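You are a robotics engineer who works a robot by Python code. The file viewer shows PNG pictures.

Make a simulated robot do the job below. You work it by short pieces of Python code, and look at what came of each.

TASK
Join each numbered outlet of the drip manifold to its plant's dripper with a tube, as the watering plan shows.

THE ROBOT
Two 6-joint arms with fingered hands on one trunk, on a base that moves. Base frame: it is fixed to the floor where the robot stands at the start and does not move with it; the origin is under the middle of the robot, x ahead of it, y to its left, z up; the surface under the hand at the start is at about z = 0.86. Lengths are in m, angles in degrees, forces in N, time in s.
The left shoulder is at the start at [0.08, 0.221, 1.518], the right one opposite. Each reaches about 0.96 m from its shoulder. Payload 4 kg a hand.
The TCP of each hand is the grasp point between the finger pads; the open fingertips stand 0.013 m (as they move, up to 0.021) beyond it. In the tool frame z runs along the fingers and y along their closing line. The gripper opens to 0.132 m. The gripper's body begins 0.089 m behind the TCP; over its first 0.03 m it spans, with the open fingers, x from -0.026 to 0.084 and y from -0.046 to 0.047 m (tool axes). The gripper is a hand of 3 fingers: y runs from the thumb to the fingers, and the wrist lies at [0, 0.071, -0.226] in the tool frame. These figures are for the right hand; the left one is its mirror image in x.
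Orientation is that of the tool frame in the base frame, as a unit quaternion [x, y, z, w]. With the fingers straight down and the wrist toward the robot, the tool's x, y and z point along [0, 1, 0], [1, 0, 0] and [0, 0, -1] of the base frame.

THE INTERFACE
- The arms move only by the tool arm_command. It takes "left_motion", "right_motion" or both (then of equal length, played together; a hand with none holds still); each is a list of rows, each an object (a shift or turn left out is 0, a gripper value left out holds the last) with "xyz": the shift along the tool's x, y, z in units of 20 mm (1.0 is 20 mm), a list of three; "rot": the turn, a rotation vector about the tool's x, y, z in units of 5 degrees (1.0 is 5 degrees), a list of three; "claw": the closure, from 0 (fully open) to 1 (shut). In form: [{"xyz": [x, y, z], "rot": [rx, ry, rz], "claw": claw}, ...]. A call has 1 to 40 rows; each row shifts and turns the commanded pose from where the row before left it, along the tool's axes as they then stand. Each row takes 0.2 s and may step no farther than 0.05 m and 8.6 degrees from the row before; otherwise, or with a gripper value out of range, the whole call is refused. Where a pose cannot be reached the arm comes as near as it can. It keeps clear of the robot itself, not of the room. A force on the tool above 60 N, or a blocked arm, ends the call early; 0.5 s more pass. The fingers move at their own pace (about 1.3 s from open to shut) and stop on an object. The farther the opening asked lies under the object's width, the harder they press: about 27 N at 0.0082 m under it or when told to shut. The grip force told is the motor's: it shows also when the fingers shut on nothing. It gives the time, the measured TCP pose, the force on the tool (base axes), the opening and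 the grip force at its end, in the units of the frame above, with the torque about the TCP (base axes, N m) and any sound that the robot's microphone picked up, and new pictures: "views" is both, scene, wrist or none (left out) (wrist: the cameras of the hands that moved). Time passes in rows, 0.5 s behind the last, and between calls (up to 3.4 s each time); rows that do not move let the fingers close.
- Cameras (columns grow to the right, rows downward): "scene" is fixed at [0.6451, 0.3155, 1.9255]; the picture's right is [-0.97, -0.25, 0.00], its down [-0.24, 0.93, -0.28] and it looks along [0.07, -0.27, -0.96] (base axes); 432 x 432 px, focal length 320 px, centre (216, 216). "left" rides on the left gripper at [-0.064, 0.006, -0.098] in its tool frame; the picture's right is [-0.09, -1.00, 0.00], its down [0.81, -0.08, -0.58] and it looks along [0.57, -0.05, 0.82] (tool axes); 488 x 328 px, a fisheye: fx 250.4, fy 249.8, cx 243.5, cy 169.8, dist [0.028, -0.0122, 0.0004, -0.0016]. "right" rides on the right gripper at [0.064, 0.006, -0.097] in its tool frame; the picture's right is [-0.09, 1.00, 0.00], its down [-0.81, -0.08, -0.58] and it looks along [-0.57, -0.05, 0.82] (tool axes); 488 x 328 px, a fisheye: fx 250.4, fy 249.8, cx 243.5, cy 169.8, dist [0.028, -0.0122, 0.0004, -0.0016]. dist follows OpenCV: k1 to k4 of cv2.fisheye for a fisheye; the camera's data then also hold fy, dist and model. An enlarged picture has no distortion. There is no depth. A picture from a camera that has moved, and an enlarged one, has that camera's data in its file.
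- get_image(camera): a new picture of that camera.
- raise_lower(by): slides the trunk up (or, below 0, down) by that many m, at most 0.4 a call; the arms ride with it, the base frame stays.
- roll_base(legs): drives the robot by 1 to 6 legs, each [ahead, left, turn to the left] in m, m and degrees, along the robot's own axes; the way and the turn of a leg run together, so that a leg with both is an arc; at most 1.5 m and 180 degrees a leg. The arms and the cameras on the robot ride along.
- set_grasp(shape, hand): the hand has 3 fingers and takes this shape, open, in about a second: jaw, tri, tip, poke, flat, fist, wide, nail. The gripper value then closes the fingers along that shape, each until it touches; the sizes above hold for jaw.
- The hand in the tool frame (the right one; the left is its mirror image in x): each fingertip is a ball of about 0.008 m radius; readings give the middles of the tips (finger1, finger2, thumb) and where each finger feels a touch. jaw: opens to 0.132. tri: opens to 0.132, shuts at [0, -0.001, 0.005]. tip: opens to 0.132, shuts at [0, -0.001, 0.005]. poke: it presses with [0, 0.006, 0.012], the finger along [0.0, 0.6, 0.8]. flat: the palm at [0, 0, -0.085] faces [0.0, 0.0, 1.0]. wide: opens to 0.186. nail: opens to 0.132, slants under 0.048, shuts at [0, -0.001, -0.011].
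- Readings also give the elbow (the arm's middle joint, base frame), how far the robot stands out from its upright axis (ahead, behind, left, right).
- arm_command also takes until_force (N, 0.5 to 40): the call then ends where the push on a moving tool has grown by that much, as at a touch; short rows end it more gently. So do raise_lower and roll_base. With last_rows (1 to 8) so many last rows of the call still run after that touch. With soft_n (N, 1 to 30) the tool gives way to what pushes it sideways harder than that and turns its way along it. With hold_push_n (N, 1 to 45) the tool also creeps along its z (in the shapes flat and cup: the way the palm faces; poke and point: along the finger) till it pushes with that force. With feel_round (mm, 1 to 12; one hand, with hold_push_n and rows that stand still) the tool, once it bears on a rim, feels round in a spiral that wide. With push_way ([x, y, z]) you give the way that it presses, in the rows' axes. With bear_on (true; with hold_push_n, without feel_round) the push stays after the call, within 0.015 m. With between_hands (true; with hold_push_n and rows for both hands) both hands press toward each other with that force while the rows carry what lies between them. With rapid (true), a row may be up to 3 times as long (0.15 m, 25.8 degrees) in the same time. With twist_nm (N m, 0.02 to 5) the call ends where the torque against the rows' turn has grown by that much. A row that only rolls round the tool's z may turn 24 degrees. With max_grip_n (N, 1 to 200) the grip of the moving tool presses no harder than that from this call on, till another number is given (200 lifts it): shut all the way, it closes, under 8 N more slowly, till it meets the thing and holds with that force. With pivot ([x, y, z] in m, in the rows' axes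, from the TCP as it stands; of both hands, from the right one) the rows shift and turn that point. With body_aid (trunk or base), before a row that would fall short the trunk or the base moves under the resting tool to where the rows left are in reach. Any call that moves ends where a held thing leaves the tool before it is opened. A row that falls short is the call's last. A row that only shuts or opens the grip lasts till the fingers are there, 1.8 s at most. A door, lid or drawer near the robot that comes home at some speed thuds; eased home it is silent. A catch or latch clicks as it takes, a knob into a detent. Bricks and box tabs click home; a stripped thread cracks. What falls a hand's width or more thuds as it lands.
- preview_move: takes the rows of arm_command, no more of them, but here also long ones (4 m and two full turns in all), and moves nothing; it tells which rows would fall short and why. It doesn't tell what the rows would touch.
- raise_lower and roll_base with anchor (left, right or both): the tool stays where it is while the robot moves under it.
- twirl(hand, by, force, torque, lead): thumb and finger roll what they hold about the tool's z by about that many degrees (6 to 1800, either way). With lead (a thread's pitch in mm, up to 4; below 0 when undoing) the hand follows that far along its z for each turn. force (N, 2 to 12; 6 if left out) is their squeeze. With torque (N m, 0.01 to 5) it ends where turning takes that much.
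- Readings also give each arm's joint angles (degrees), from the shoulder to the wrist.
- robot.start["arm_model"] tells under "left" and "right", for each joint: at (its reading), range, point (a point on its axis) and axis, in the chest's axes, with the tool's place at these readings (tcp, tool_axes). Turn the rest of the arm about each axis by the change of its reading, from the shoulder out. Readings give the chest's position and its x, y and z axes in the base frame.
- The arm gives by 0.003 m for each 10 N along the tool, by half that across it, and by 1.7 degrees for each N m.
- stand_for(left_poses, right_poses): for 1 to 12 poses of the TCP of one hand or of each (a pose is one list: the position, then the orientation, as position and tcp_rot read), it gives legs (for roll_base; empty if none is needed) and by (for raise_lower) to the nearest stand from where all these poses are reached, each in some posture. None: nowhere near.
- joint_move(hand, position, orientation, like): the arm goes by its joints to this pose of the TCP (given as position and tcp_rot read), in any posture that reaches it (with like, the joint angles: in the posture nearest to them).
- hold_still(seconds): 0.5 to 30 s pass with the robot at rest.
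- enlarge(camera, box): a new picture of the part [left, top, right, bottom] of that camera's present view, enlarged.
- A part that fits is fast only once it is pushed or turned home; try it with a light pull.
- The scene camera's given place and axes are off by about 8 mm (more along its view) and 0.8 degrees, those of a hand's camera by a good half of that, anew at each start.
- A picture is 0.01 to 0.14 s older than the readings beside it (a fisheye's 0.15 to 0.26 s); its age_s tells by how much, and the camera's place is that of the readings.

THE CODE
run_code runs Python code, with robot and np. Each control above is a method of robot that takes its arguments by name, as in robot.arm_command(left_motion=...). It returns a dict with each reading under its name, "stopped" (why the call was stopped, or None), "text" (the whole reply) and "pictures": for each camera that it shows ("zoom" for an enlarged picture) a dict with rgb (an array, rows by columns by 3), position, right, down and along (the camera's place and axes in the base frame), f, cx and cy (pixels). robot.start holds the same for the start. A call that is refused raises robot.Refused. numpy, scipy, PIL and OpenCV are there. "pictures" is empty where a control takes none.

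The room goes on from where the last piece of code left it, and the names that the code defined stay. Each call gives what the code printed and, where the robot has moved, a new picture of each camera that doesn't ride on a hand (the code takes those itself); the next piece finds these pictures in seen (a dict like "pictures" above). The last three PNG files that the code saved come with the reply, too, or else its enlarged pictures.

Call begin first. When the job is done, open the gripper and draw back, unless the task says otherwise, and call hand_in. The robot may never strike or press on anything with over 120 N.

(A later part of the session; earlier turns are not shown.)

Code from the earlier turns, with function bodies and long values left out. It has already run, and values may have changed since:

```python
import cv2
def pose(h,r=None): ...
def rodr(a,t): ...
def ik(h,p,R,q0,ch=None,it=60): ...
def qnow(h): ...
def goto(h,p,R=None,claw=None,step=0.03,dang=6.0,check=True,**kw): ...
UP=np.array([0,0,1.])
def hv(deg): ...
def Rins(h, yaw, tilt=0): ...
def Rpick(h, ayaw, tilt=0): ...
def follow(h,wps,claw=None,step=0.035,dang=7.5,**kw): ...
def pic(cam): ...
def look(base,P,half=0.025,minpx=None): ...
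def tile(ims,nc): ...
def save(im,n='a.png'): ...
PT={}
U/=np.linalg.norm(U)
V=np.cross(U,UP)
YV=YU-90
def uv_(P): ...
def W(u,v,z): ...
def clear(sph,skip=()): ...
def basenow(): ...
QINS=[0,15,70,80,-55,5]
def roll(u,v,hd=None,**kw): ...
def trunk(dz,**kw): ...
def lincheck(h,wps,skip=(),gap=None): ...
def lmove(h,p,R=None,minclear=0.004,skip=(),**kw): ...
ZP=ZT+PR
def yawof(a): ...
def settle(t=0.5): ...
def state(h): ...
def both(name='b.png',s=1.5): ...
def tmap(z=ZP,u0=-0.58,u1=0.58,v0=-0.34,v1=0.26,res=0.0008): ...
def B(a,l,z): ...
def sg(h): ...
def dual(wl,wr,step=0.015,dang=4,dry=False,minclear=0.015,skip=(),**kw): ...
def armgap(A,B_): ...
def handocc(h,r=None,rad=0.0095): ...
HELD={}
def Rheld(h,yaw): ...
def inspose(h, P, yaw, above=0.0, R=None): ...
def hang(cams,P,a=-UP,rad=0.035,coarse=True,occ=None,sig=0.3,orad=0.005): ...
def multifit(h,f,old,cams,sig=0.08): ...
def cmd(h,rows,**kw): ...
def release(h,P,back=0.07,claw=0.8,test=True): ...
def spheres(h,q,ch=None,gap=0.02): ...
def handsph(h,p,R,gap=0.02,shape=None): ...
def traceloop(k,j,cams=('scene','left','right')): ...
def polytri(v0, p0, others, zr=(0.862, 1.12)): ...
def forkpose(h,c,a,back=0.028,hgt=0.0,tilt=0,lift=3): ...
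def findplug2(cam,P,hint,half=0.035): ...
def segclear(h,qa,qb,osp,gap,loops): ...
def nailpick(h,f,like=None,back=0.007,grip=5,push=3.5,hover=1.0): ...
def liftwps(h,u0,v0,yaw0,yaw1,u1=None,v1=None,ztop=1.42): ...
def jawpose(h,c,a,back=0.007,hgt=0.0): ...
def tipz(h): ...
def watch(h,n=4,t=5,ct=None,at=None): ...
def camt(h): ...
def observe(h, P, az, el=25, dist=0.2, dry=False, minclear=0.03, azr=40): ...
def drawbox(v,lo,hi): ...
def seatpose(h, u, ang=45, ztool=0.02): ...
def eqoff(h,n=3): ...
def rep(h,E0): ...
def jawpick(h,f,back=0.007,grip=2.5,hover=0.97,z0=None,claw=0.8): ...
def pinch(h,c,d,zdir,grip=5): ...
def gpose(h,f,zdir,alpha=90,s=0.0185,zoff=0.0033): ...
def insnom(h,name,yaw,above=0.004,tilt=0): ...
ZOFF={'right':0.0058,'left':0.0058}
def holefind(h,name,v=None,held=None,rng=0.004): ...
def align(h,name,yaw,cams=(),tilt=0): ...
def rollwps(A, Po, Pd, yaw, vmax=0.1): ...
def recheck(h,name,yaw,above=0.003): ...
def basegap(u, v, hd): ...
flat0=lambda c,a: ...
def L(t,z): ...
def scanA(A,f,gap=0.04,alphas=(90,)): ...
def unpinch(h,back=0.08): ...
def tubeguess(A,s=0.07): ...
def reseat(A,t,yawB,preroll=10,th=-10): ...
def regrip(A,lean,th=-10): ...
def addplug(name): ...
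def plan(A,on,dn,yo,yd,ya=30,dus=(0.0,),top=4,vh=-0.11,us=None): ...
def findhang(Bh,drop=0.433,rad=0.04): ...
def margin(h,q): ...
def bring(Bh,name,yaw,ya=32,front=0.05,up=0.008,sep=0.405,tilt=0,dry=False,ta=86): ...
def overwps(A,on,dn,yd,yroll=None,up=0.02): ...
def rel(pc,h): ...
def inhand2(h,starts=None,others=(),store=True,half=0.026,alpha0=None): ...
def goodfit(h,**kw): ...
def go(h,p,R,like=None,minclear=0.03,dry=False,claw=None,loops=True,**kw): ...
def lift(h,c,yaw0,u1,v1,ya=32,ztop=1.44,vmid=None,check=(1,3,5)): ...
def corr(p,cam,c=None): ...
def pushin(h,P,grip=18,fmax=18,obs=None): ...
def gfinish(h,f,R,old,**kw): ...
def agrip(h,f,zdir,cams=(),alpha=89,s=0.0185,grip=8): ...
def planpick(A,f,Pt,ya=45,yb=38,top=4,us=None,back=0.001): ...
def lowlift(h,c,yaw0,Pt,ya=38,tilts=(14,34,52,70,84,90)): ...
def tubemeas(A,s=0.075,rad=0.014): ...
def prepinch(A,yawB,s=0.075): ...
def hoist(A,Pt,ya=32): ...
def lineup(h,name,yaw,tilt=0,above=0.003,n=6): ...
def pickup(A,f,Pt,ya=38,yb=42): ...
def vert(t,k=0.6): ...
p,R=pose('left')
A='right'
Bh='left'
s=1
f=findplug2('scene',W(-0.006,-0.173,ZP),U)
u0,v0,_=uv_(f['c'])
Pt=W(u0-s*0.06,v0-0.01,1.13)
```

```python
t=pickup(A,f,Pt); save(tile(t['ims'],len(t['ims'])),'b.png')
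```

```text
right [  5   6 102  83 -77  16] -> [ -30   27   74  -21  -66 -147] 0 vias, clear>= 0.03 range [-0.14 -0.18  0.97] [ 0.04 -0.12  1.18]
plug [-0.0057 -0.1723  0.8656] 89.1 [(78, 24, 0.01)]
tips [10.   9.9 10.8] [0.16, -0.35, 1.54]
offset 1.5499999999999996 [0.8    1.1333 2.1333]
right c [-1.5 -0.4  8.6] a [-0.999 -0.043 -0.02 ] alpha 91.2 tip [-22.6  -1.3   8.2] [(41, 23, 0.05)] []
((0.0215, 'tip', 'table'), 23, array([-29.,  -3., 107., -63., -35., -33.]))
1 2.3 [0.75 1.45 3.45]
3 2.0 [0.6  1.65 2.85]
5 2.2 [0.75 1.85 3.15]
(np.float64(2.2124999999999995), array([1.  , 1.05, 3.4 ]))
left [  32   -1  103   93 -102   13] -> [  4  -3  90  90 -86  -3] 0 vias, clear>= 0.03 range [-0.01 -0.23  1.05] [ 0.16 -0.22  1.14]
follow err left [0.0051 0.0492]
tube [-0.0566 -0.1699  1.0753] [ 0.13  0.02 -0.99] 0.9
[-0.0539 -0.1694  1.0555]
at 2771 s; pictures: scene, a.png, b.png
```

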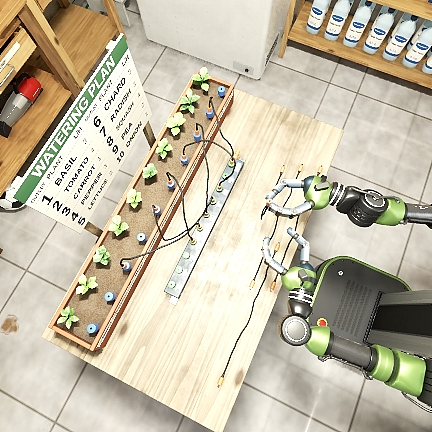

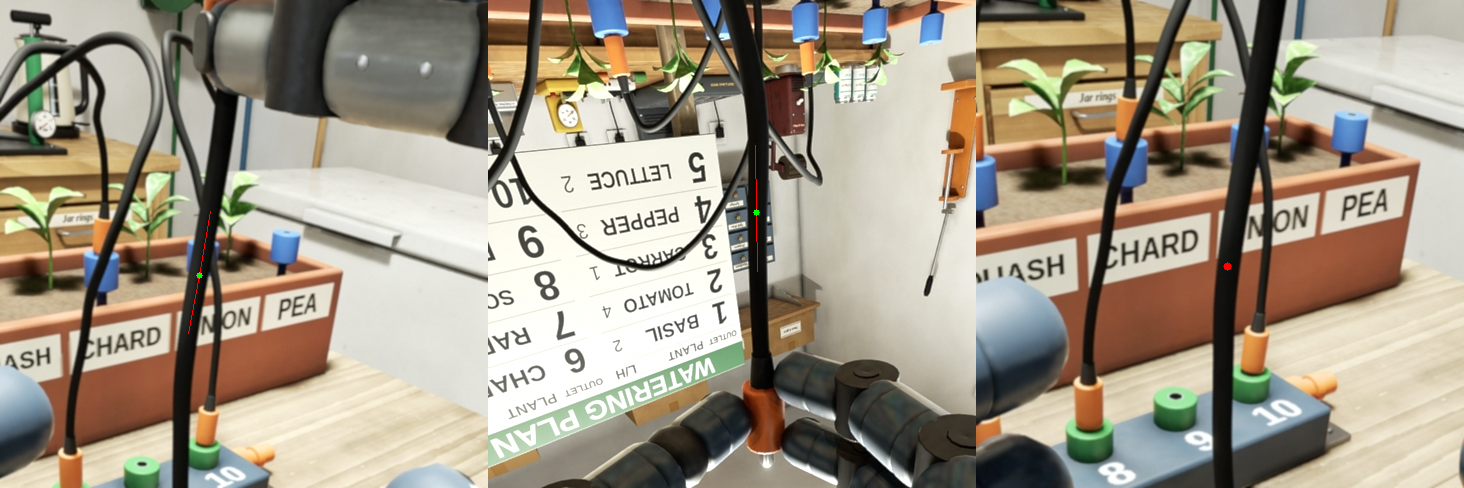

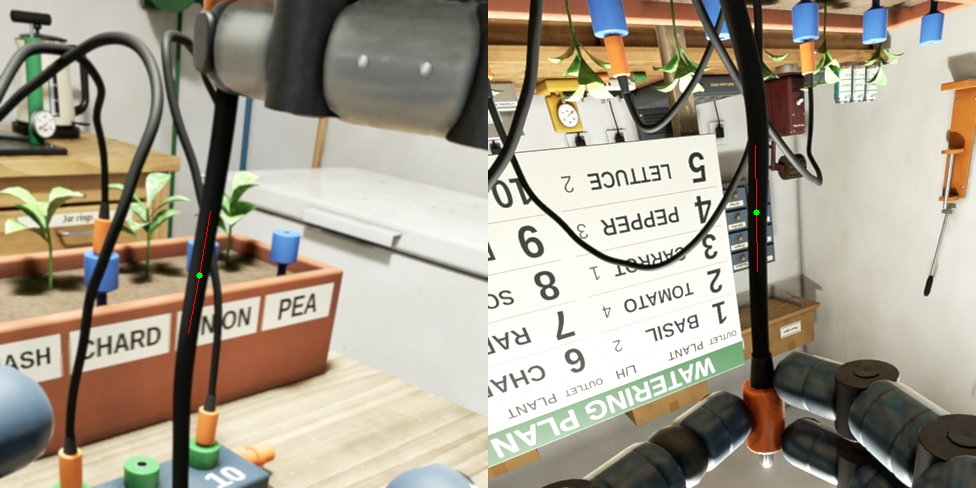

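```python
g=reseat(A,vert(t),YV-s*42,preroll=10,th=-5); print(eqoff(A))
```

```text
hands (0.038, 'thumb', 'cam')
 pinch spread 17.2 3.5 (np.float64(2.5166666666666657), array([1.4   , 1.2   , 3.7333]))
hang [-0.0596 -0.1731  1.1361] axis [-0.279 -0.379  0.882] [(65, 21, 0.11)] [] 62 409
 plug in tool [-5.8  2.6 11. ] [-0.88  0.01 -0.47]
  fit [-0.0593 -0.1727  1.1367] [-0.287 -0.386  0.877] [65] []
  [ -27.    1.   79. -131.  -48.   58.] (0.002, 'fing', 'thumb') ((0.1107, 'wrist', 'table'), 29, array([ -27.,    1.,   79., -131.,  -48.,   58.]))
Traceback (most recent call last):
  File "code272", line 1, in <module>
    g=reseat(A,vert(t),YV-s*42,preroll=10,th=-5); print(eqoff(A))
  File "code187", line 16, in reseat
    settle(1.0); return regrip(A,-Rb[:,1],th)
                        ~~~~~~^^^^^^^^^^^^^^^
  File "code187", line 22, in regrip
    if gp[0]<0.004: raise Exception('hands too close')
                    ^^^^^^^^^^^^^^^^^^^^^^^^^^^^^^^^^^
Exception: hands too close
at 2791 s; pictures: scene, b.png
```

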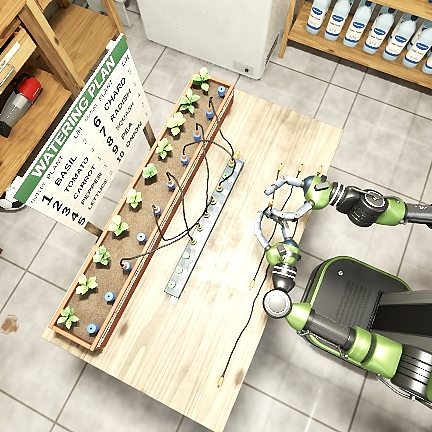

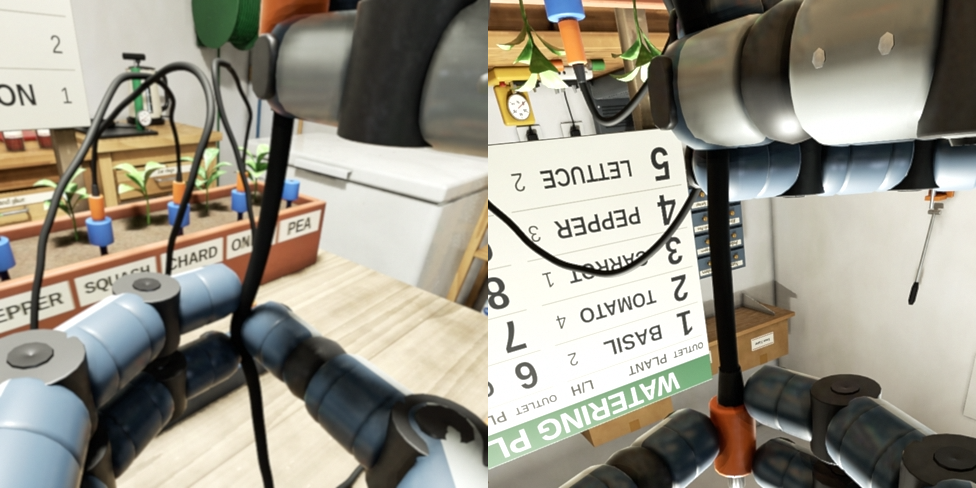

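```python
fa=-0.287*U-0.386*V+0.877*UP; fc=W(-0.0593,-0.1727,1.1367)
pb,Rb=pose(Bh); ax=np.cross(fa,UP); ax/=np.linalg.norm(ax); Rr=rodr(ax,np.radians(9))
pa_,Ra_=pose(A)
print(armgap(handsph(Bh,pb,Rr@Rb,0.002),spheres(A,qnow(A),gap=0.04)))
goto(Bh,pb,Rr@Rb,dang=1.5); settle(1.5)
f=hang([A,'scene'],pb+rodr(ax,np.radians(12))@(fc-pb),a=rodr(ax,np.radians(13))@fa,rad=0.015,occ=handocc(A)); save(tile([cv2.resize(i,(488,488)) for i in f['ims']],2),'b.png')
p,R=pose(A); print(np.round(R.T@(f['c']-p)*1000,1),np.round(R.T@f['a'],2))
for th in (-5,0,-10):
    pa,Ra=gpose(A,f,rodr(f['a'],np.radians(sg(A)*th))@R[:,2],89,zoff=ZOFF[A]); q,e=ik(A,pa,Ra,qnow(A)); print(th,np.round(q),armgap(spheres(A,q,gap=0.04),spheres(Bh,qnow(Bh),gap=0.002)))
```

```text
(0.029, 'thumb', 'fing')
hang [-0.0536 -0.1648  1.1329] axis [0.034 0.064 0.997] [(69, 26, 0.05), (44, 0, 0.19)] [ 0. -1.] 52 306
[-2.6  2.1 21.2] [-1.   -0.01  0.07]
-5 [-26.  -4. 105. -69. -35. -25.] (0.025, 'fing', 'thumb')
0 [-23.  -4. 105. -61. -28. -32.] (0.025, 'fing', 'thumb')
-10 [-29.  -3. 104. -74. -43. -21.] (0.026, 'fing', 'thumb')
at 2795 s; pictures: scene, b.png
```

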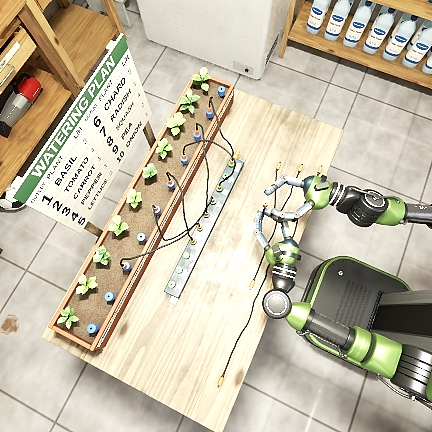

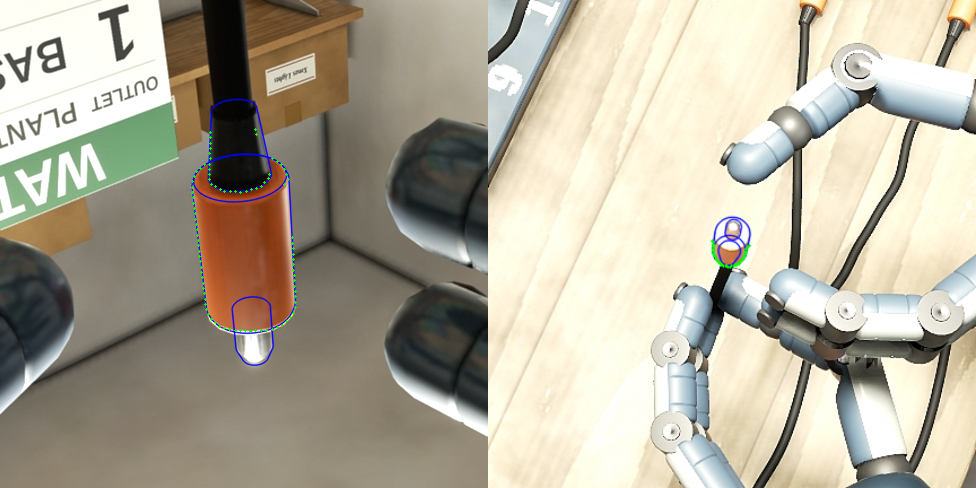

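```python
f=multifit(A,f,[],[A],sig=0.02)
pa,Ra=gpose(A,f,rodr(f['a'],np.radians(sg(A)*-5))@R[:,2],89,zoff=ZOFF[A])
g=gfinish(A,f,Ra,[],zoff=ZOFF[A]); print(eqoff(A))
```

```text
fit [-0.0536 -0.1648  1.1329] [0.033 0.063 0.998] [68] []
  fit [-0.0532 -0.1639  1.1329] [0.031 0.056 0.998] [77] []
  left to go (tool mm) [ 0.2 -0.   1.4]
  fit [-0.0521 -0.1631  1.1333] [0.032 0.054 0.998] [75] []
  left to go (tool mm) [ 0.1 -0.3 -0. ]
  touch z-offsets [ 0.5 -1.  -1.7] mean -1.0
  touch z-offsets [-0.8 -1.  -1.1] mean -1.0
  touch z-offsets [-0.7 -1.1 -0.4] mean -0.6
right uvz [-0.0557 -0.1695  1.1264] gap 0.0041 grip 8.1 F [-0.82, -0.07, 0.02] touch [[0.0109, 0.0038, 0.0042], [-0.0111, 0.0071, 0.0056], [-0.0008, -0.0063, 0.004]] tips [[0.0124, 0.0105, 0.0058], [-0.0116, 0.0126, 0.0057], [0.0004, -0.0122, 0.0037]]
right c [-8.5  0.3  6.1] a [-1.    -0.018  0.009] alpha 89.5 tip [-29.5  -0.1   6.3] [(32, 21, 0.06)] []
(np.float64(-0.3166666666666669), array([-1.8667, -0.1333,  0.3667]))
at 2827 s; pictures: scene, a.png
```

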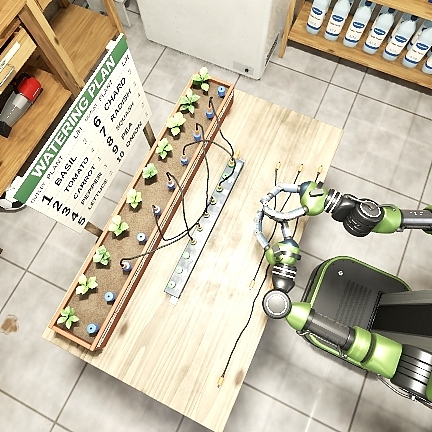

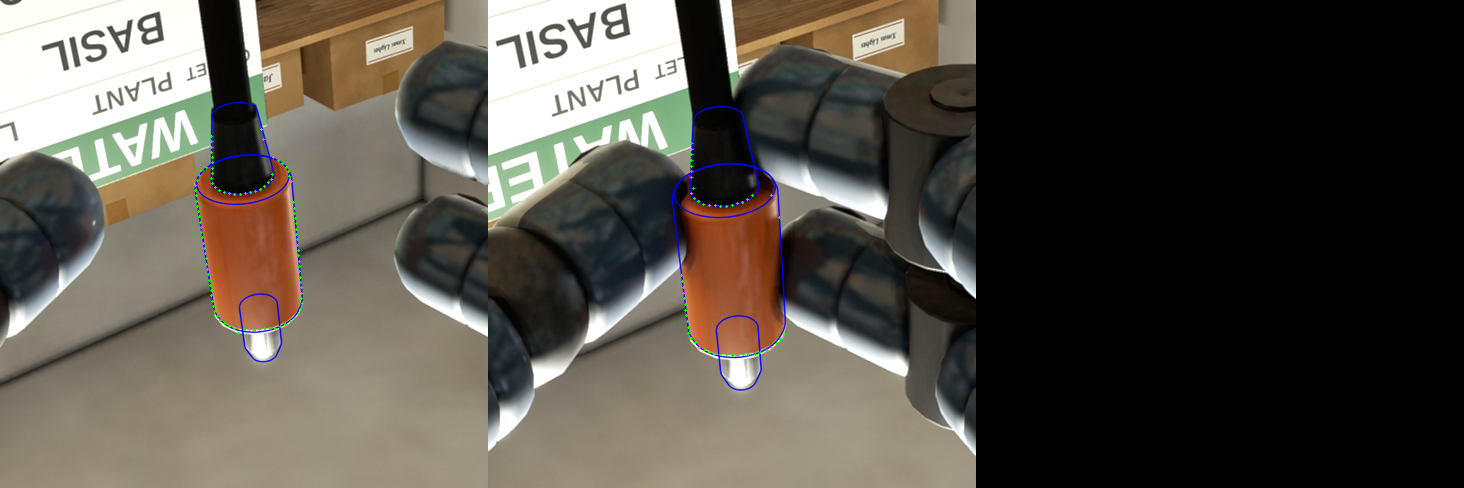

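```python
unpinch(Bh,0.07); settle(0.7); print(eqoff(A,8)); g=goodfit(A)
out=plan(A,'o9','d10',7,30,vh=-0.08)
z=look(pic('scene'),W(-0.2,-0.17,0.9),0.3); save(z['rgb'],'b.png')
```

```text
unpinch gaps (0.026, 'thumb', 'fing') (0.036, 'thumb', 'fing')
(np.float64(-0.41249999999999987), array([-1.85  , -0.675 ,  0.4375]))
right c [-8.1  0.3  5.8] a [-1.    -0.024  0.017] alpha 89.0 tip [-29.2  -0.2   6.1] [(33, 22, 0.05)] []
0.0 (24.4, -0.375, -0.66, -0.06, [[4, -1, 72, 113, -40, -30, 0.02], [-47, 31, 100, -64, -68, -49, 0.244], [19, -8, 91, 92, -74, -8, 0.081], [-54, 35, 113, -66, -79, -64, 0.263], [0, 32, 41, 96, -71, -18, 0.11]])
0.0 (24.0, -0.425, -0.63, -0.06, [[13, -4, 76, 107, -49, -25, 0.02], [-53, 33, 95, -70, -71, -46, 0.248], [30, -9, 91, 91, -85, -8, 0.081], [-60, 38, 108, -72, -82, -60, 0.27], [-5, 25, 52, 96, -66, -14, 0.109]])
0.0 (24.0, -0.325, -0.69, -0.12, [[-4, 1, 81, 105, -30, -17, 0.019], [-40, 35, 105, -56, -68, -60, 0.203], [10, -7, 100, 89, -65, 3, 0.081], [-47, 41, 117, -58, -81, -74, 0.23], [5, 35, 46, 92, -76, -9, 0.109]])
0.0 (23.8, -0.375, -0.69, -0.12, [[3, 0, 81, 101, -37, -14, 0.019], [-44, 39, 97, -61, -68, -55, 0.219], [18, -5, 98, 89, -73, 3, 0.081], [-51, 44, 109, -62, -80, -69, 0.245], [0, 35, 47, 93, -71, -9, 0.109]])
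at 2836 s; pictures: scene, b.png
```

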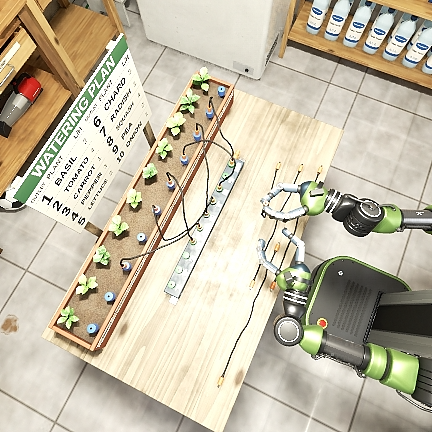

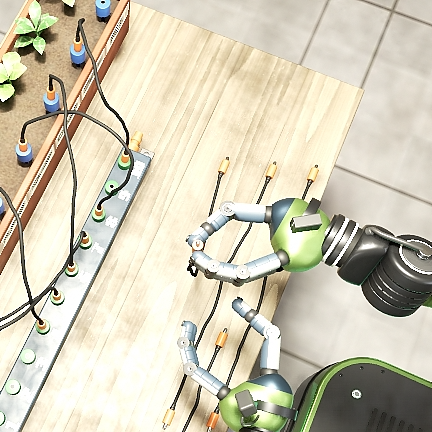

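```python
hoist(A,W(-0.10,-0.165,1.435)); both('a.png')
```

```text
left [  5  -1  86  98 -87   8] -> [  0 -11  97  93 -52  -5] 0 vias, clear>= 0.008 range [-0.   -0.22  1.04] [ 0.05 -0.2   1.05]
((0.1983, 'cam', 'table'), 12, array([-20.,  20., 135., -30., -70., -79.]))
(np.float64(-0.45000000000000034), array([-1.1 , -0.8 ,  0.05]))
at 2850 s; pictures: scene, a.png
```

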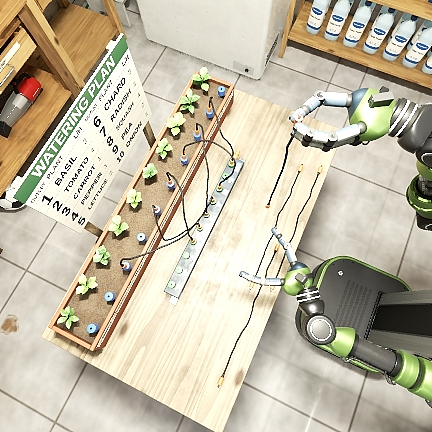

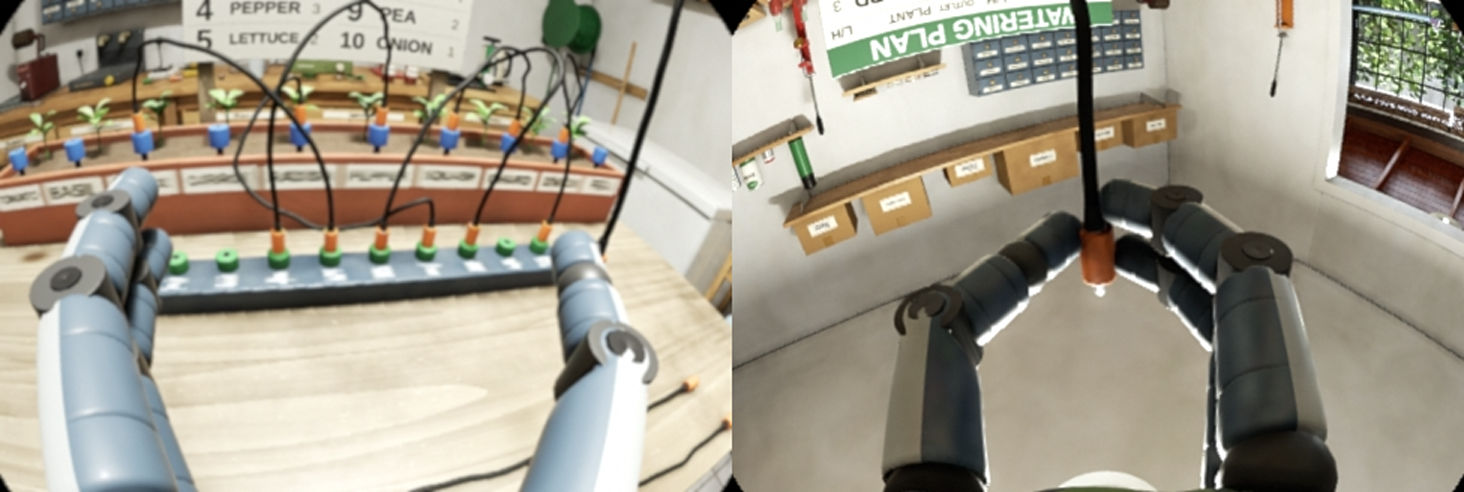

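```python
roll(-0.37,-0.79)
bu,bv=basenow()[:2]; dv=-0.665-bv
wl=[(W(-0.06,-0.13-dv,1.07),Rins('left',YV-12,0))]; wr=[(W(-0.185,-0.085-dv,1.46),Rpick('right',YV+32,88))]
dual(wl,wr,step=0.012); roll(-0.37,-0.665); trunk(-0.06); settle(3)
print(uv_(pose('left')[0]),uv_(pose('right')[0]),qnow('left'),qnow('right'),eqoff(A))
f=findhang(Bh,rad=0.05)
```

```text
base [ -0.372  -0.793  -0.032 -10.4  ]
clear (0.1424, 'palm', 'table', 'left') hands (0.141, 'elbow', 'elbow') margin 12 rows 20 [ 40.  -9.  98.  90. -92.  -0.] [-52.  33. 117. -63. -77. -65.]
base [ -0.365  -0.66   -0.032 -10.3  ]
[-0.0556 -0.1332  1.041 ] [-0.1818 -0.0849  1.4351] [ 40.4  -9.7  99.2  90.1 -92.   -0.8] [-52.2  32.6 117.9 -62.5 -76.8 -65.4] (np.float64(-0.38333333333333325), array([-1.4   , -0.5333,  0.2   ]))
hang [-0.1771 -0.0902  1.0188] axis [-0.019 -0.012 -1.   ] [(15, 6, 0.1), (64, 3, 0.22)] [-1.2  0.8] 39 180
at 2868 s; pictures: scene, b.png
```

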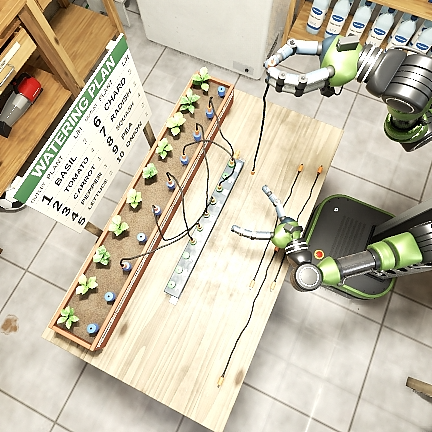

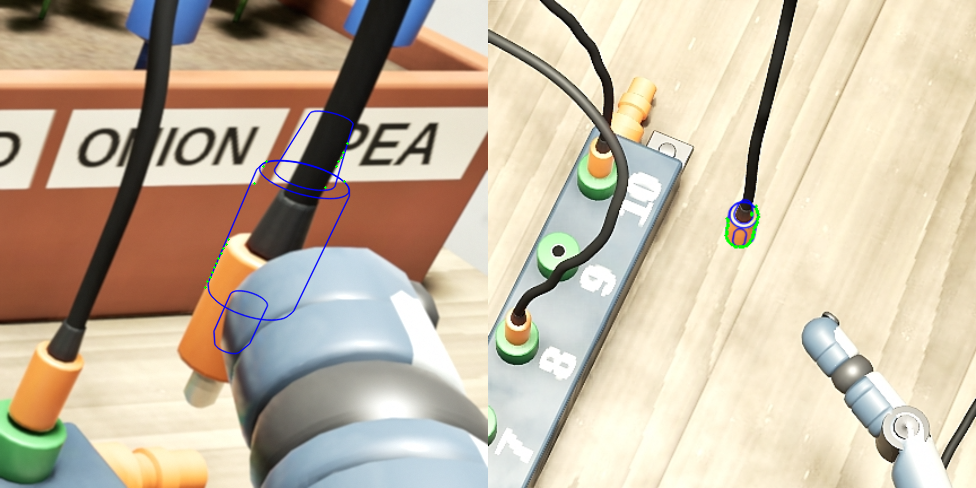

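```python
lmove(Bh,W(-0.14,-0.135,1.02),Rins('left',YV-15,0),step=0.015); settle(1.5); print(qnow(Bh))
f=findhang(Bh,rad=0.04)
```

```text
[ 28.2 -14.6 100.   90.7 -83.4  -4.7]
hang [-0.1809 -0.0882  1.0061] axis [ 0.012 -0.019 -1.   ] [(74, 34, 0.06), (62, 5, 0.24)] [ 1.5 -0.3] 57 350
at 2871 s; pictures: scene, b.png
```

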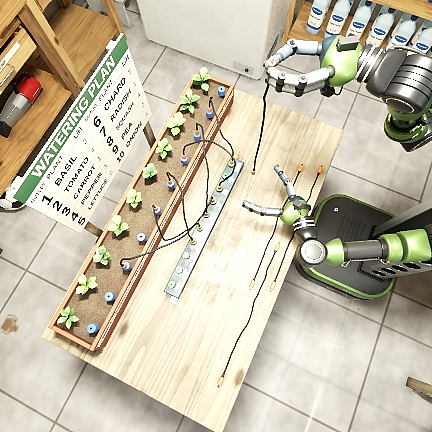

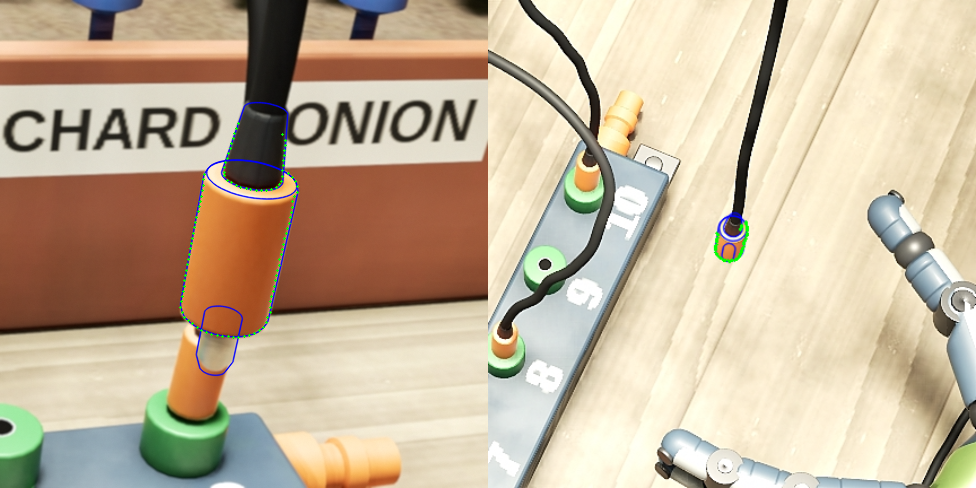

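```python
g=agrip(Bh,f,hv(YV-s*12),alpha=88.5); print(eqoff(Bh,6))
```

```text
left [ 28 -15 100  91 -83  -5] -> [ 27 -17 102  88 -79  -2] 0 vias, clear>= 0.03 range [-0.14 -0.14  1.02] [-0.14 -0.14  1.02]
  fit [-0.1823 -0.0868  1.0036] [ 0.032 -0.053 -0.998] [69] []
  fit [-0.1821 -0.0881  1.0031] [ 0.008 -0.042 -0.999] [65] []
  left to go (tool mm) [-0.4  0.6 -2.2]
  fit [-0.1823 -0.088   1.0034] [ 0.006 -0.042 -0.999] [63] []
  left to go (tool mm) [-0.6 -0.3 -0.8]
  touch z-offsets [-2.4 -0.9 -0.7] mean -1.2
  touch z-offsets [1.  2.  0.7] mean 1.1
  touch z-offsets [-0.7 -0.5  0.6] mean -0.0
left uvz [-0.1815 -0.0922  1.0117] gap 0.0081 grip 7.4 F [-0.05, -0.34, 0.45] touch [[-0.0111, 0.0051, 0.0031], [0.0117, 0.007, 0.0053], [-0.0007, -0.0062, 0.0036]] tips [[-0.0116, 0.0112, 0.0051], [0.0113, 0.0123, 0.0054], [0.0003, -0.0121, 0.0038]]
left c [6.9 1.3 5. ] a [ 0.996 -0.059  0.065] alpha 86.3 tip [27.9  0.1  6.3] [(33, 22, 0.06)] []
(np.float64(-1.166666666666667), array([-1.7833, -0.4833, -1.2   ]))
at 2916 s; pictures: scene, a.png
```

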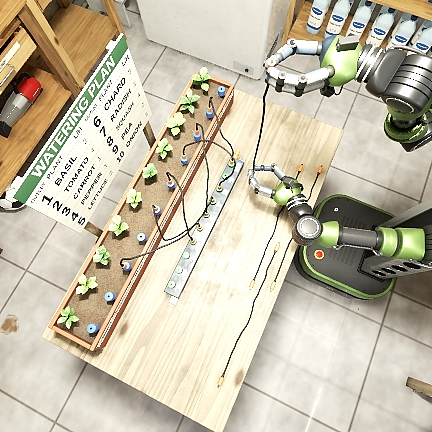

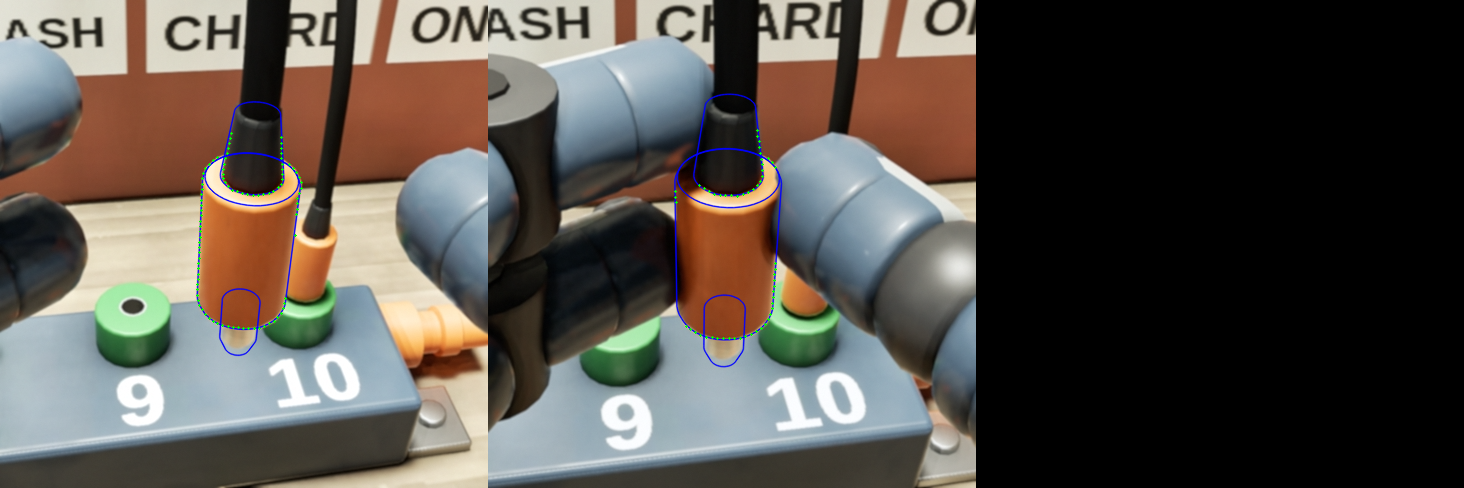

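```python
def again(h,alpha=90.5,s_=0.0185,zoff=0.0062):
    p,R=pose(h); ct,at=HELD[h]; cmd(h,[{'claw':0.8},{'claw':0.68},{}],max_grip_n=200); settle(2.5)
    f=dict(c=p+R@ct,a=R@at); f=multifit(h,f,[],[h],sig=0.1); f=multifit(h,f,[],[h],sig=0.1)
    pa,Ra=gpose(h,f,R[:,2],alpha,s_,zoff)
    g=gfinish(h,f,Ra,[],s=s_,grip=8,zoff=zoff); print(eqoff(h,6)); return g
OFFR=(-0.4,1.2)
g=again(Bh,91)
```

```text
fit [-0.1827 -0.0872  1.0046] [ 0.01  -0.019 -1.   ] [67] []
  fit [-0.1828 -0.0871  1.0045] [ 0.012 -0.021 -1.   ] [66] []
  fit [-0.182  -0.0861  1.0045] [ 0.016 -0.021 -1.   ] [76] []
  left to go (tool mm) [0.1 0.7 0.8]
  touch z-offsets [-1.5  0.4  0.8] mean 0.1
left uvz [-0.1814 -0.0928  1.0122] gap 0.0088 grip 7.8 F [-0.09, 0.25, -0.05] touch [[-0.0108, 0.0028, 0.0038], [0.0107, 0.0055, 0.0056], [0.0008, -0.0071, 0.0045]] tips [[-0.0122, 0.0094, 0.0052], [0.012, 0.0117, 0.0045], [-0.0005, -0.0137, 0.004]]
left c [ 7.  -0.4  5.5] a [ 0.999 -0.041  0.007] alpha 89.6 tip [28.1 -1.3  5.7] [(26, 20, 0.05)] []
(np.float64(-0.10416666666666669), array([-0.9667,  0.25  ,  0.15  ]))
at 2934 s; pictures: scene, a.png
```

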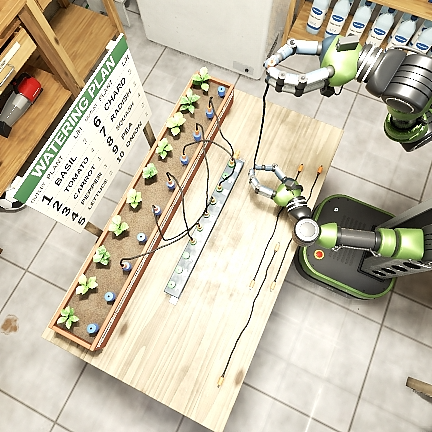

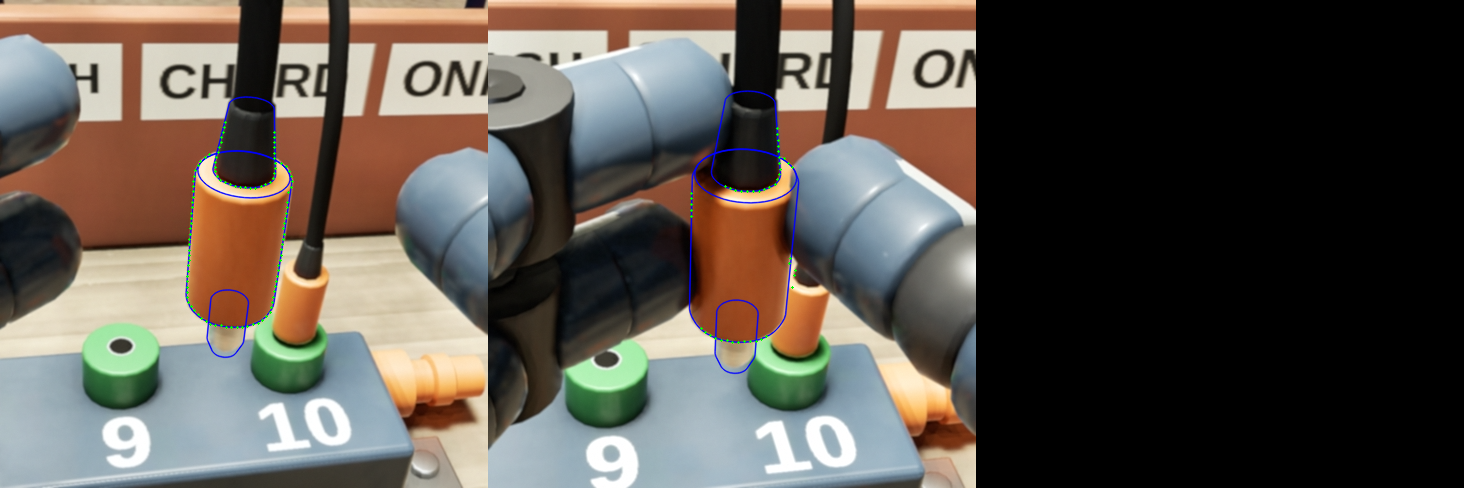

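```python
lmove(A,pose(Bh)[0]+UP*0.412,Rpick(A,YV+s*32,88),step=0.008)
bring(Bh,'o9',7,ya=32,ta=88); settle(0.7)
P=lineup(Bh,'o9',7); print(eqoff(Bh),eqoff(A)); both('b.png')
```

```text
clear (0.0039, 'fing', 'po8', 'left') hands (0.16, 'elbow', 'elbow') margin 15 rows 17 [  2.  -1.  73. 110. -38. -28.] [-45.  29. 102. -63. -64. -49.]
Traceback (most recent call last):
  File "code281", line 2, in <module>
    bring(Bh,'o9',7,ya=32,ta=88); settle(0.7)
    ~~~~~^^^^^^^^^^^^^^^^^^^^^^^
  File "code194", line 10, in bring
    return dual(*( (wb,wa) if Bh=='left' else (wa,wb)),step=0.01,dry=dry,minclear=0.004)
  File "code50", line 19, in dual
    if cl[0]<minclear or hh[0]<minclear: raise Exception('too close')
                                         ^^^^^^^^^^^^^^^^^^^^^^^^^^^^
Exception: too close
at 2935 s; pictures: scene
```

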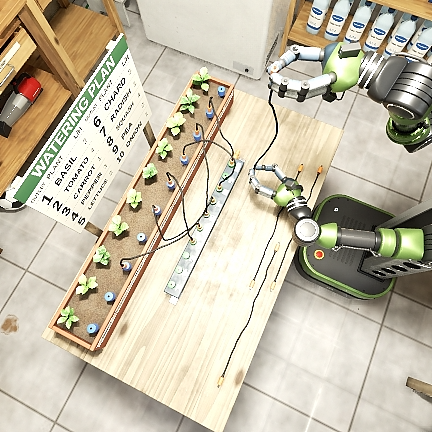

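```python
for yw in (5,7,8,9,10,12):
    R=Rheld(Bh,yw); res=[]
    for ab in (0.008,-0.011):
        p,_=inspose(Bh,PT['o9'],yw,ab,R)
        for gp in (0.008,0.02):
            res.append(min((clear(handsph(Bh,p-hv(YV+yw)*d,R,gp),('o9',)) for d in np.arange(0,0.06,0.005))))
    print(yw,res)
```

```text
5 [(0.0056, 'fing', 'po8'), (0.0028, 'fing', 'po8'), (-0.003, 'fing', 'manifold'), (-0.0028, 'fing', 'manifold')]
7 [(0.0066, 'fing', 'po8'), (0.004, 'fing', 'po8'), (-0.003, 'fing', 'manifold'), (-0.0028, 'fing', 'manifold')]
8 [(0.0071, 'fing', 'po8'), (0.0047, 'fing', 'po8'), (-0.003, 'fing', 'manifold'), (-0.0028, 'fing', 'manifold')]
9 [(0.0076, 'fing', 'po8'), (0.0053, 'fing', 'po8'), (-0.003, 'fing', 'manifold'), (-0.0028, 'fing', 'manifold')]
10 [(0.0081, 'fing', 'po8'), (0.0047, 'thumb', 'po10'), (-0.003, 'fing', 'manifold'), (-0.0028, 'fing', 'manifold')]
12 [(0.0076, 'thumb', 'po10'), (0.0035, 'thumb', 'po10'), (-0.003, 'fing', 'manifold'), (-0.0028, 'fing', 'manifold')]
at 2935 s; pictures: none, as the robot has not moved
```

```python
bring(Bh,'o9',9,ya=32,ta=88); settle(0.7)
P=lineup(Bh,'o9',9); print(eqoff(Bh),eqoff(A)); both('b.png')
```

```text
clear (0.0048, 'fing', 'po8', 'left') hands (0.159, 'elbow', 'elbow') margin 14 rows 18 [  1.  -1.  73. 113. -35. -30.] [-45.  29. 102. -63. -64. -49.]
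left c [ 7.1 -0.3  5.9] a [ 0.999 -0.03   0.025] alpha 88.5 tip [28.2 -0.9  6.5] [(31, 21, 0.06)] []
  hole o9 [-0.7  0.8] 0.96
  tip over hole [ 2.  -0.4  7.1] lean 1.4
left c [ 7.2 -0.3  6. ] a [ 0.999 -0.03   0.022] alpha 88.7 tip [28.3 -0.9  6.5] [(35, 21, 0.05)] []
  hole o9 [1.  1.1] 0.95
  tip over hole [-1.6  0.6  4.5] lean 0.1
left c [ 7.3 -0.3  6.1] a [ 0.999 -0.03   0.019] alpha 88.9 tip [28.3 -0.9  6.5] [(34, 21, 0.03)] []
  hole o9 [5.9 0.2] 0.95
  tip over hole [-6.8  0.5  2.4] lean 0.2
left c [ 7.2 -0.3  6.1] a [ 0.999 -0.031  0.023] alpha 88.7 tip [28.3 -0.9  6.6] [(30, 21, 0.05)] []
  hole o9 [0.3 0.1] 0.65
  tip over hole [ 6.5 -0.5  3.8] lean 0.2
left c [ 7.3 -0.3  6.2] a [ 0.999 -0.03   0.02 ] alpha 88.8 tip [28.4 -0.9  6.7] [(33, 21, 0.06)] []
  hole o9 [-0.4  0.9] 0.91
  tip over hole [ 1.3 -0.   2.3] lean 0.1
left c [ 7.4 -0.3  6.3] a [ 0.999 -0.028  0.018] alpha 89.0 tip [28.5 -0.9  6.7] [(33, 21, 0.04)] []
  hole o9 [0.7 0.8] 0.95
  tip over hole [-0.9  0.3  4.5] lean 0.3
(np.float64(0.3499999999999999), array([-1.2333,  0.3667,  1.1333])) (np.float64(-0.3499999999999998), array([-0.8667, -0.8   ,  0.1333]))
at 2950 s; pictures: scene, a.png, b.png
```

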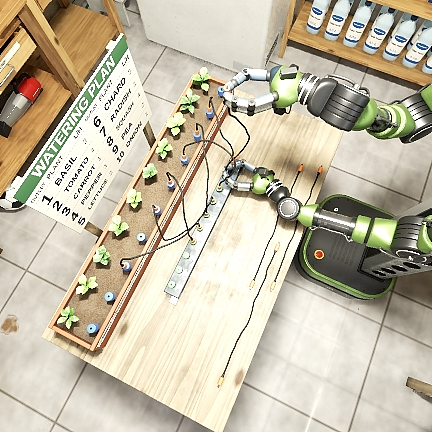

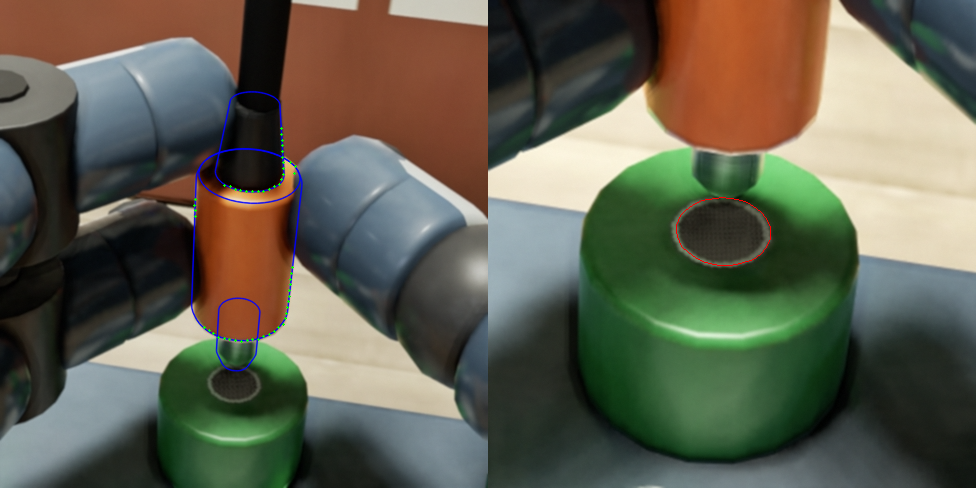

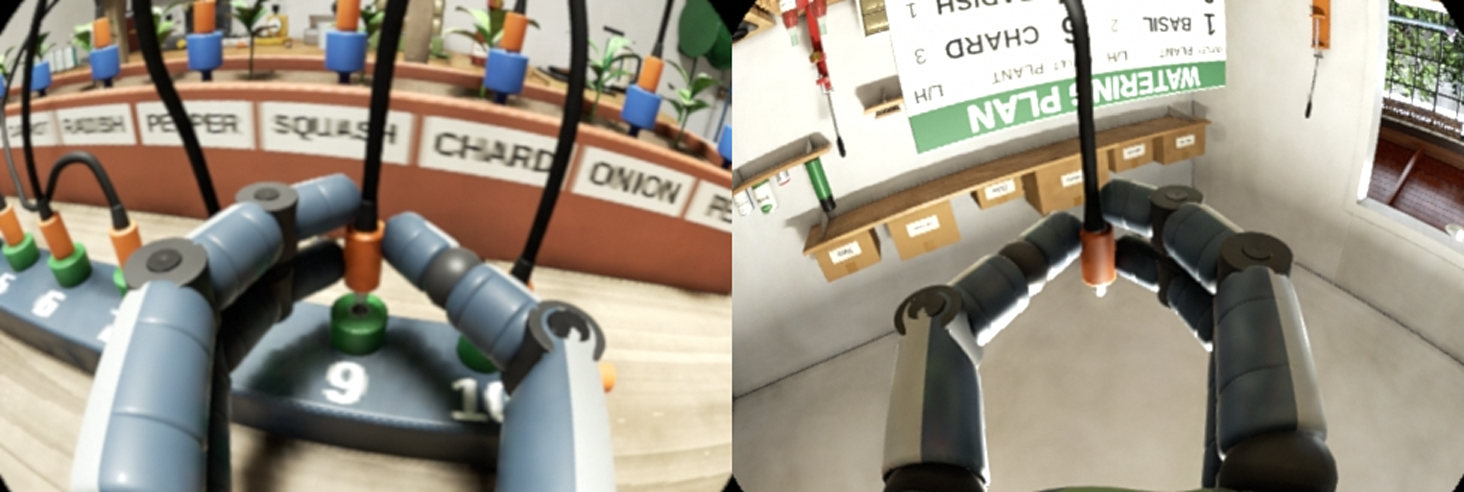

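```python
ok=pushin(Bh,P); print(eqoff(Bh),eqoff(A))
```

```text
heard: snap
1.6:0.4 -0.1:-0.0 0.3:-0.3 -2.0:0.8 -4.7:2.5 -4.5:3.4 -4.9:4.7 -7.1:6.5 -5.7:7.9 -8.4:10.2 -10.1:9.1 -10.6:9.0 [-0.1 -0.2  9. ]
SNAP
(np.float64(-0.04999999999999982), array([-1.4333, -0.0333,  0.6333])) (np.float64(-0.27500000000000047), array([-0.9667, -0.5333,  0.2   ]))
at 2968 s; pictures: scene, b.png
```

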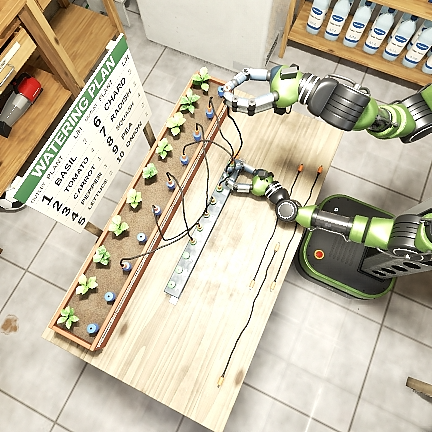

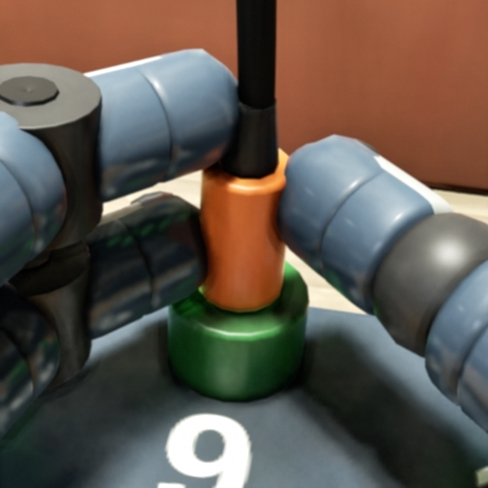

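```python
release(Bh,P,back=0.06,claw=0.85); addplug('o9')
lmove(Bh,W(-0.12,-0.11,0.99),Rins('left',YV-20,0),step=0.012,claw=0.6,max_grip_n=200); settle(0.7)
print(qnow(Bh)); both('a.png')
wps=overwps(A,'o9','d10',30,33)
```

```text
[ -0.7  -0.2 -11.2] [0.81 0.63 5.9 ] 18.0
   [ -0.6  -0.1 -10.9] [ 0.17 -0.53  1.79] 18.2
   [ -1.1  -0.  -10.4] [ 0.66 -2.83 -0.5 ] 17.9
   [ -1.6  -0.  -10.2] [ 1.6  -2.11 -2.88] 17.5
pull -2.88 moved 1.1
left uvz [-0.1844 -0.0662  0.9257] gap 0.0217 grip 0.0 F [0.7, -0.4, -0.4] touch None tips [[-0.0116, 0.0172, 0.0041], [0.0117, 0.0181, 0.0045], [-0.0003, -0.0189, 0.0042]]
[ 31.   -6.   87.1  89.9 -91.1  -9. ]
[-0.2271  0.0298  1.313 ] [-36.  28. 104. -39. -71. -36.] 0.0 0.381
[-0.2792  0.0596  1.277 ] [-26.  27. 104. -14. -76. -25.] 0.0 0.361
[-0.3477  0.0959  1.227 ] [-13.  26.  97.  15. -76. -17.] 0.0 0.351
[-0.3815  0.1     1.177 ] [ -6.  24.  90.  41. -75.  -9.] 0.0 0.332
[-0.4023  0.1     1.127 ] [ -1.  24.  78.  66. -73.  -5.] 0.0 0.313
[-0.4355  0.1077  1.0749] [  2.  25.  62.  89. -72.  -3.] 0.0 0.314
[-0.4255  0.125   1.0399] [  1.  31.  47.  93. -71. -13.] 0.0 0.298
((0.0291, 'tip', 'd10'), 39, array([  1.,  31.,  47.,  93., -71., -13.]))
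seated (0.0287, 'fing', 'plants') (0.0268, 'fing', 'plants') [  1.  35.  34.  96. -72. -23.]
at 2981 s; pictures: scene, a.png
```

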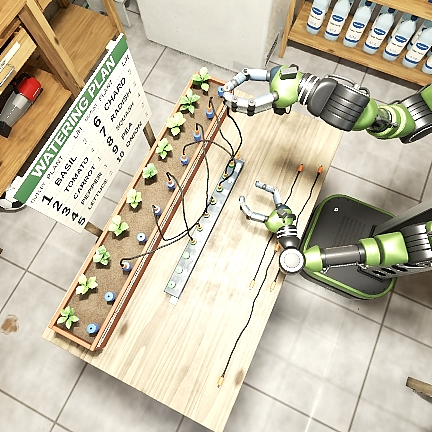

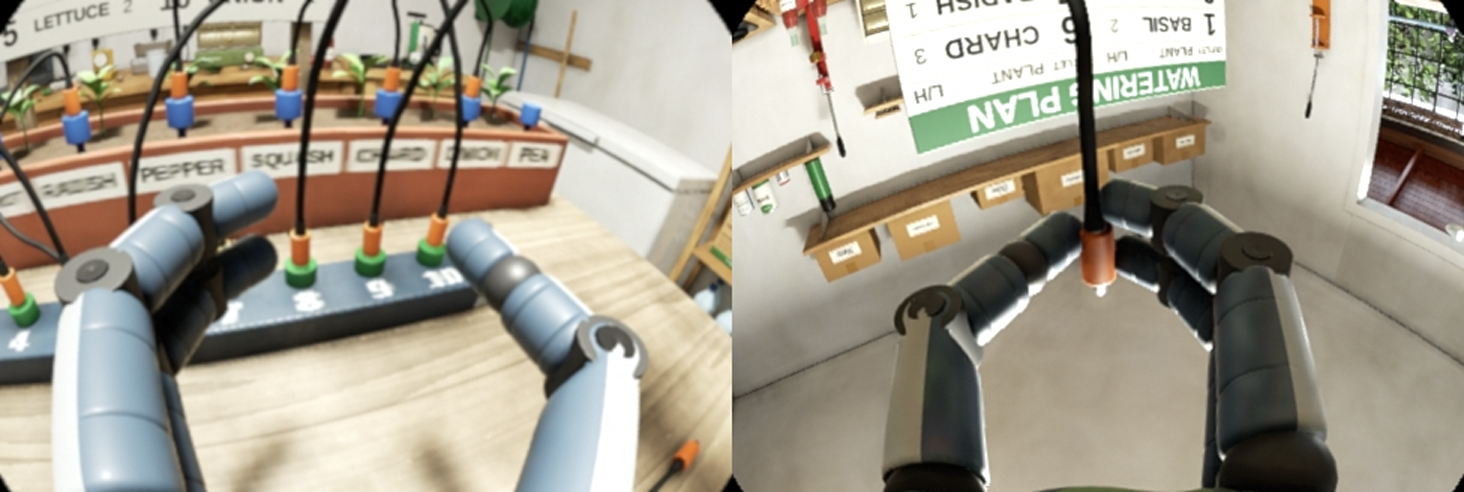

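```python
w2=list(wps)
for i,(u,v,z) in {2:(-0.362,0.09,1.238),3:(-0.403,0.095,1.192),4:(-0.425,0.10,1.137)}.items(): w2[i]=(W(u,v,z),wps[i][1])
print([round(np.linalg.norm(p-PT['o9']-UP*0.032),3) for p,R in w2],lincheck(A,w2))
follow(A,w2[:4],step=0.012,dang=4); state(A); print(eqoff(A))
follow(A,w2[4:6],step=0.012,dang=4); settle(0.7); state(A); print(eqoff(A)); both('a.png')
z=look(pic('scene'),W(-0.30,0.05,1.05),0.18); save(z['rgb'],'b.png')
```

```text
[np.float64(0.381), np.float64(0.361), np.float64(0.366), np.float64(0.355), np.float64(0.335), np.float64(0.314), np.float64(0.298)] ((0.0291, 'tip', 'd10'), 37, array([  1.,  31.,  47.,  93., -71., -13.]))
right uvz [-0.4019  0.0954  1.1933] gap 0.0041 grip 8.3 F [-0.9, 0.3, -0.1] touch [[0.011, 0.0046, 0.0044], [-0.0109, 0.0059, 0.0053], [-0.0003, -0.0062, 0.0041]] tips [[0.0124, 0.0101, 0.0052], [-0.0116, 0.0126, 0.0057], [0.0004, -0.0122, 0.0037]]
(np.float64(-0.39166666666666666), array([-1.0333, -0.4667, -0.0333]))
right uvz [-0.4347  0.1083  1.0726] gap 0.0041 grip 7.9 F [-0.04, -0.11, 0.1] touch [[0.0105, 0.0029, 0.0034], [-0.0116, 0.005, 0.0048], [0.0001, -0.0057, 0.0039]] tips [[0.0124, 0.0101, 0.0052], [-0.0116, 0.0126, 0.0057], [0.0004, -0.0122, 0.0037]]
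(np.float64(-0.15000000000000052), array([-1.3667, -0.2333,  0.5   ]))
at 2996 s; pictures: scene, a.png, b.png
```

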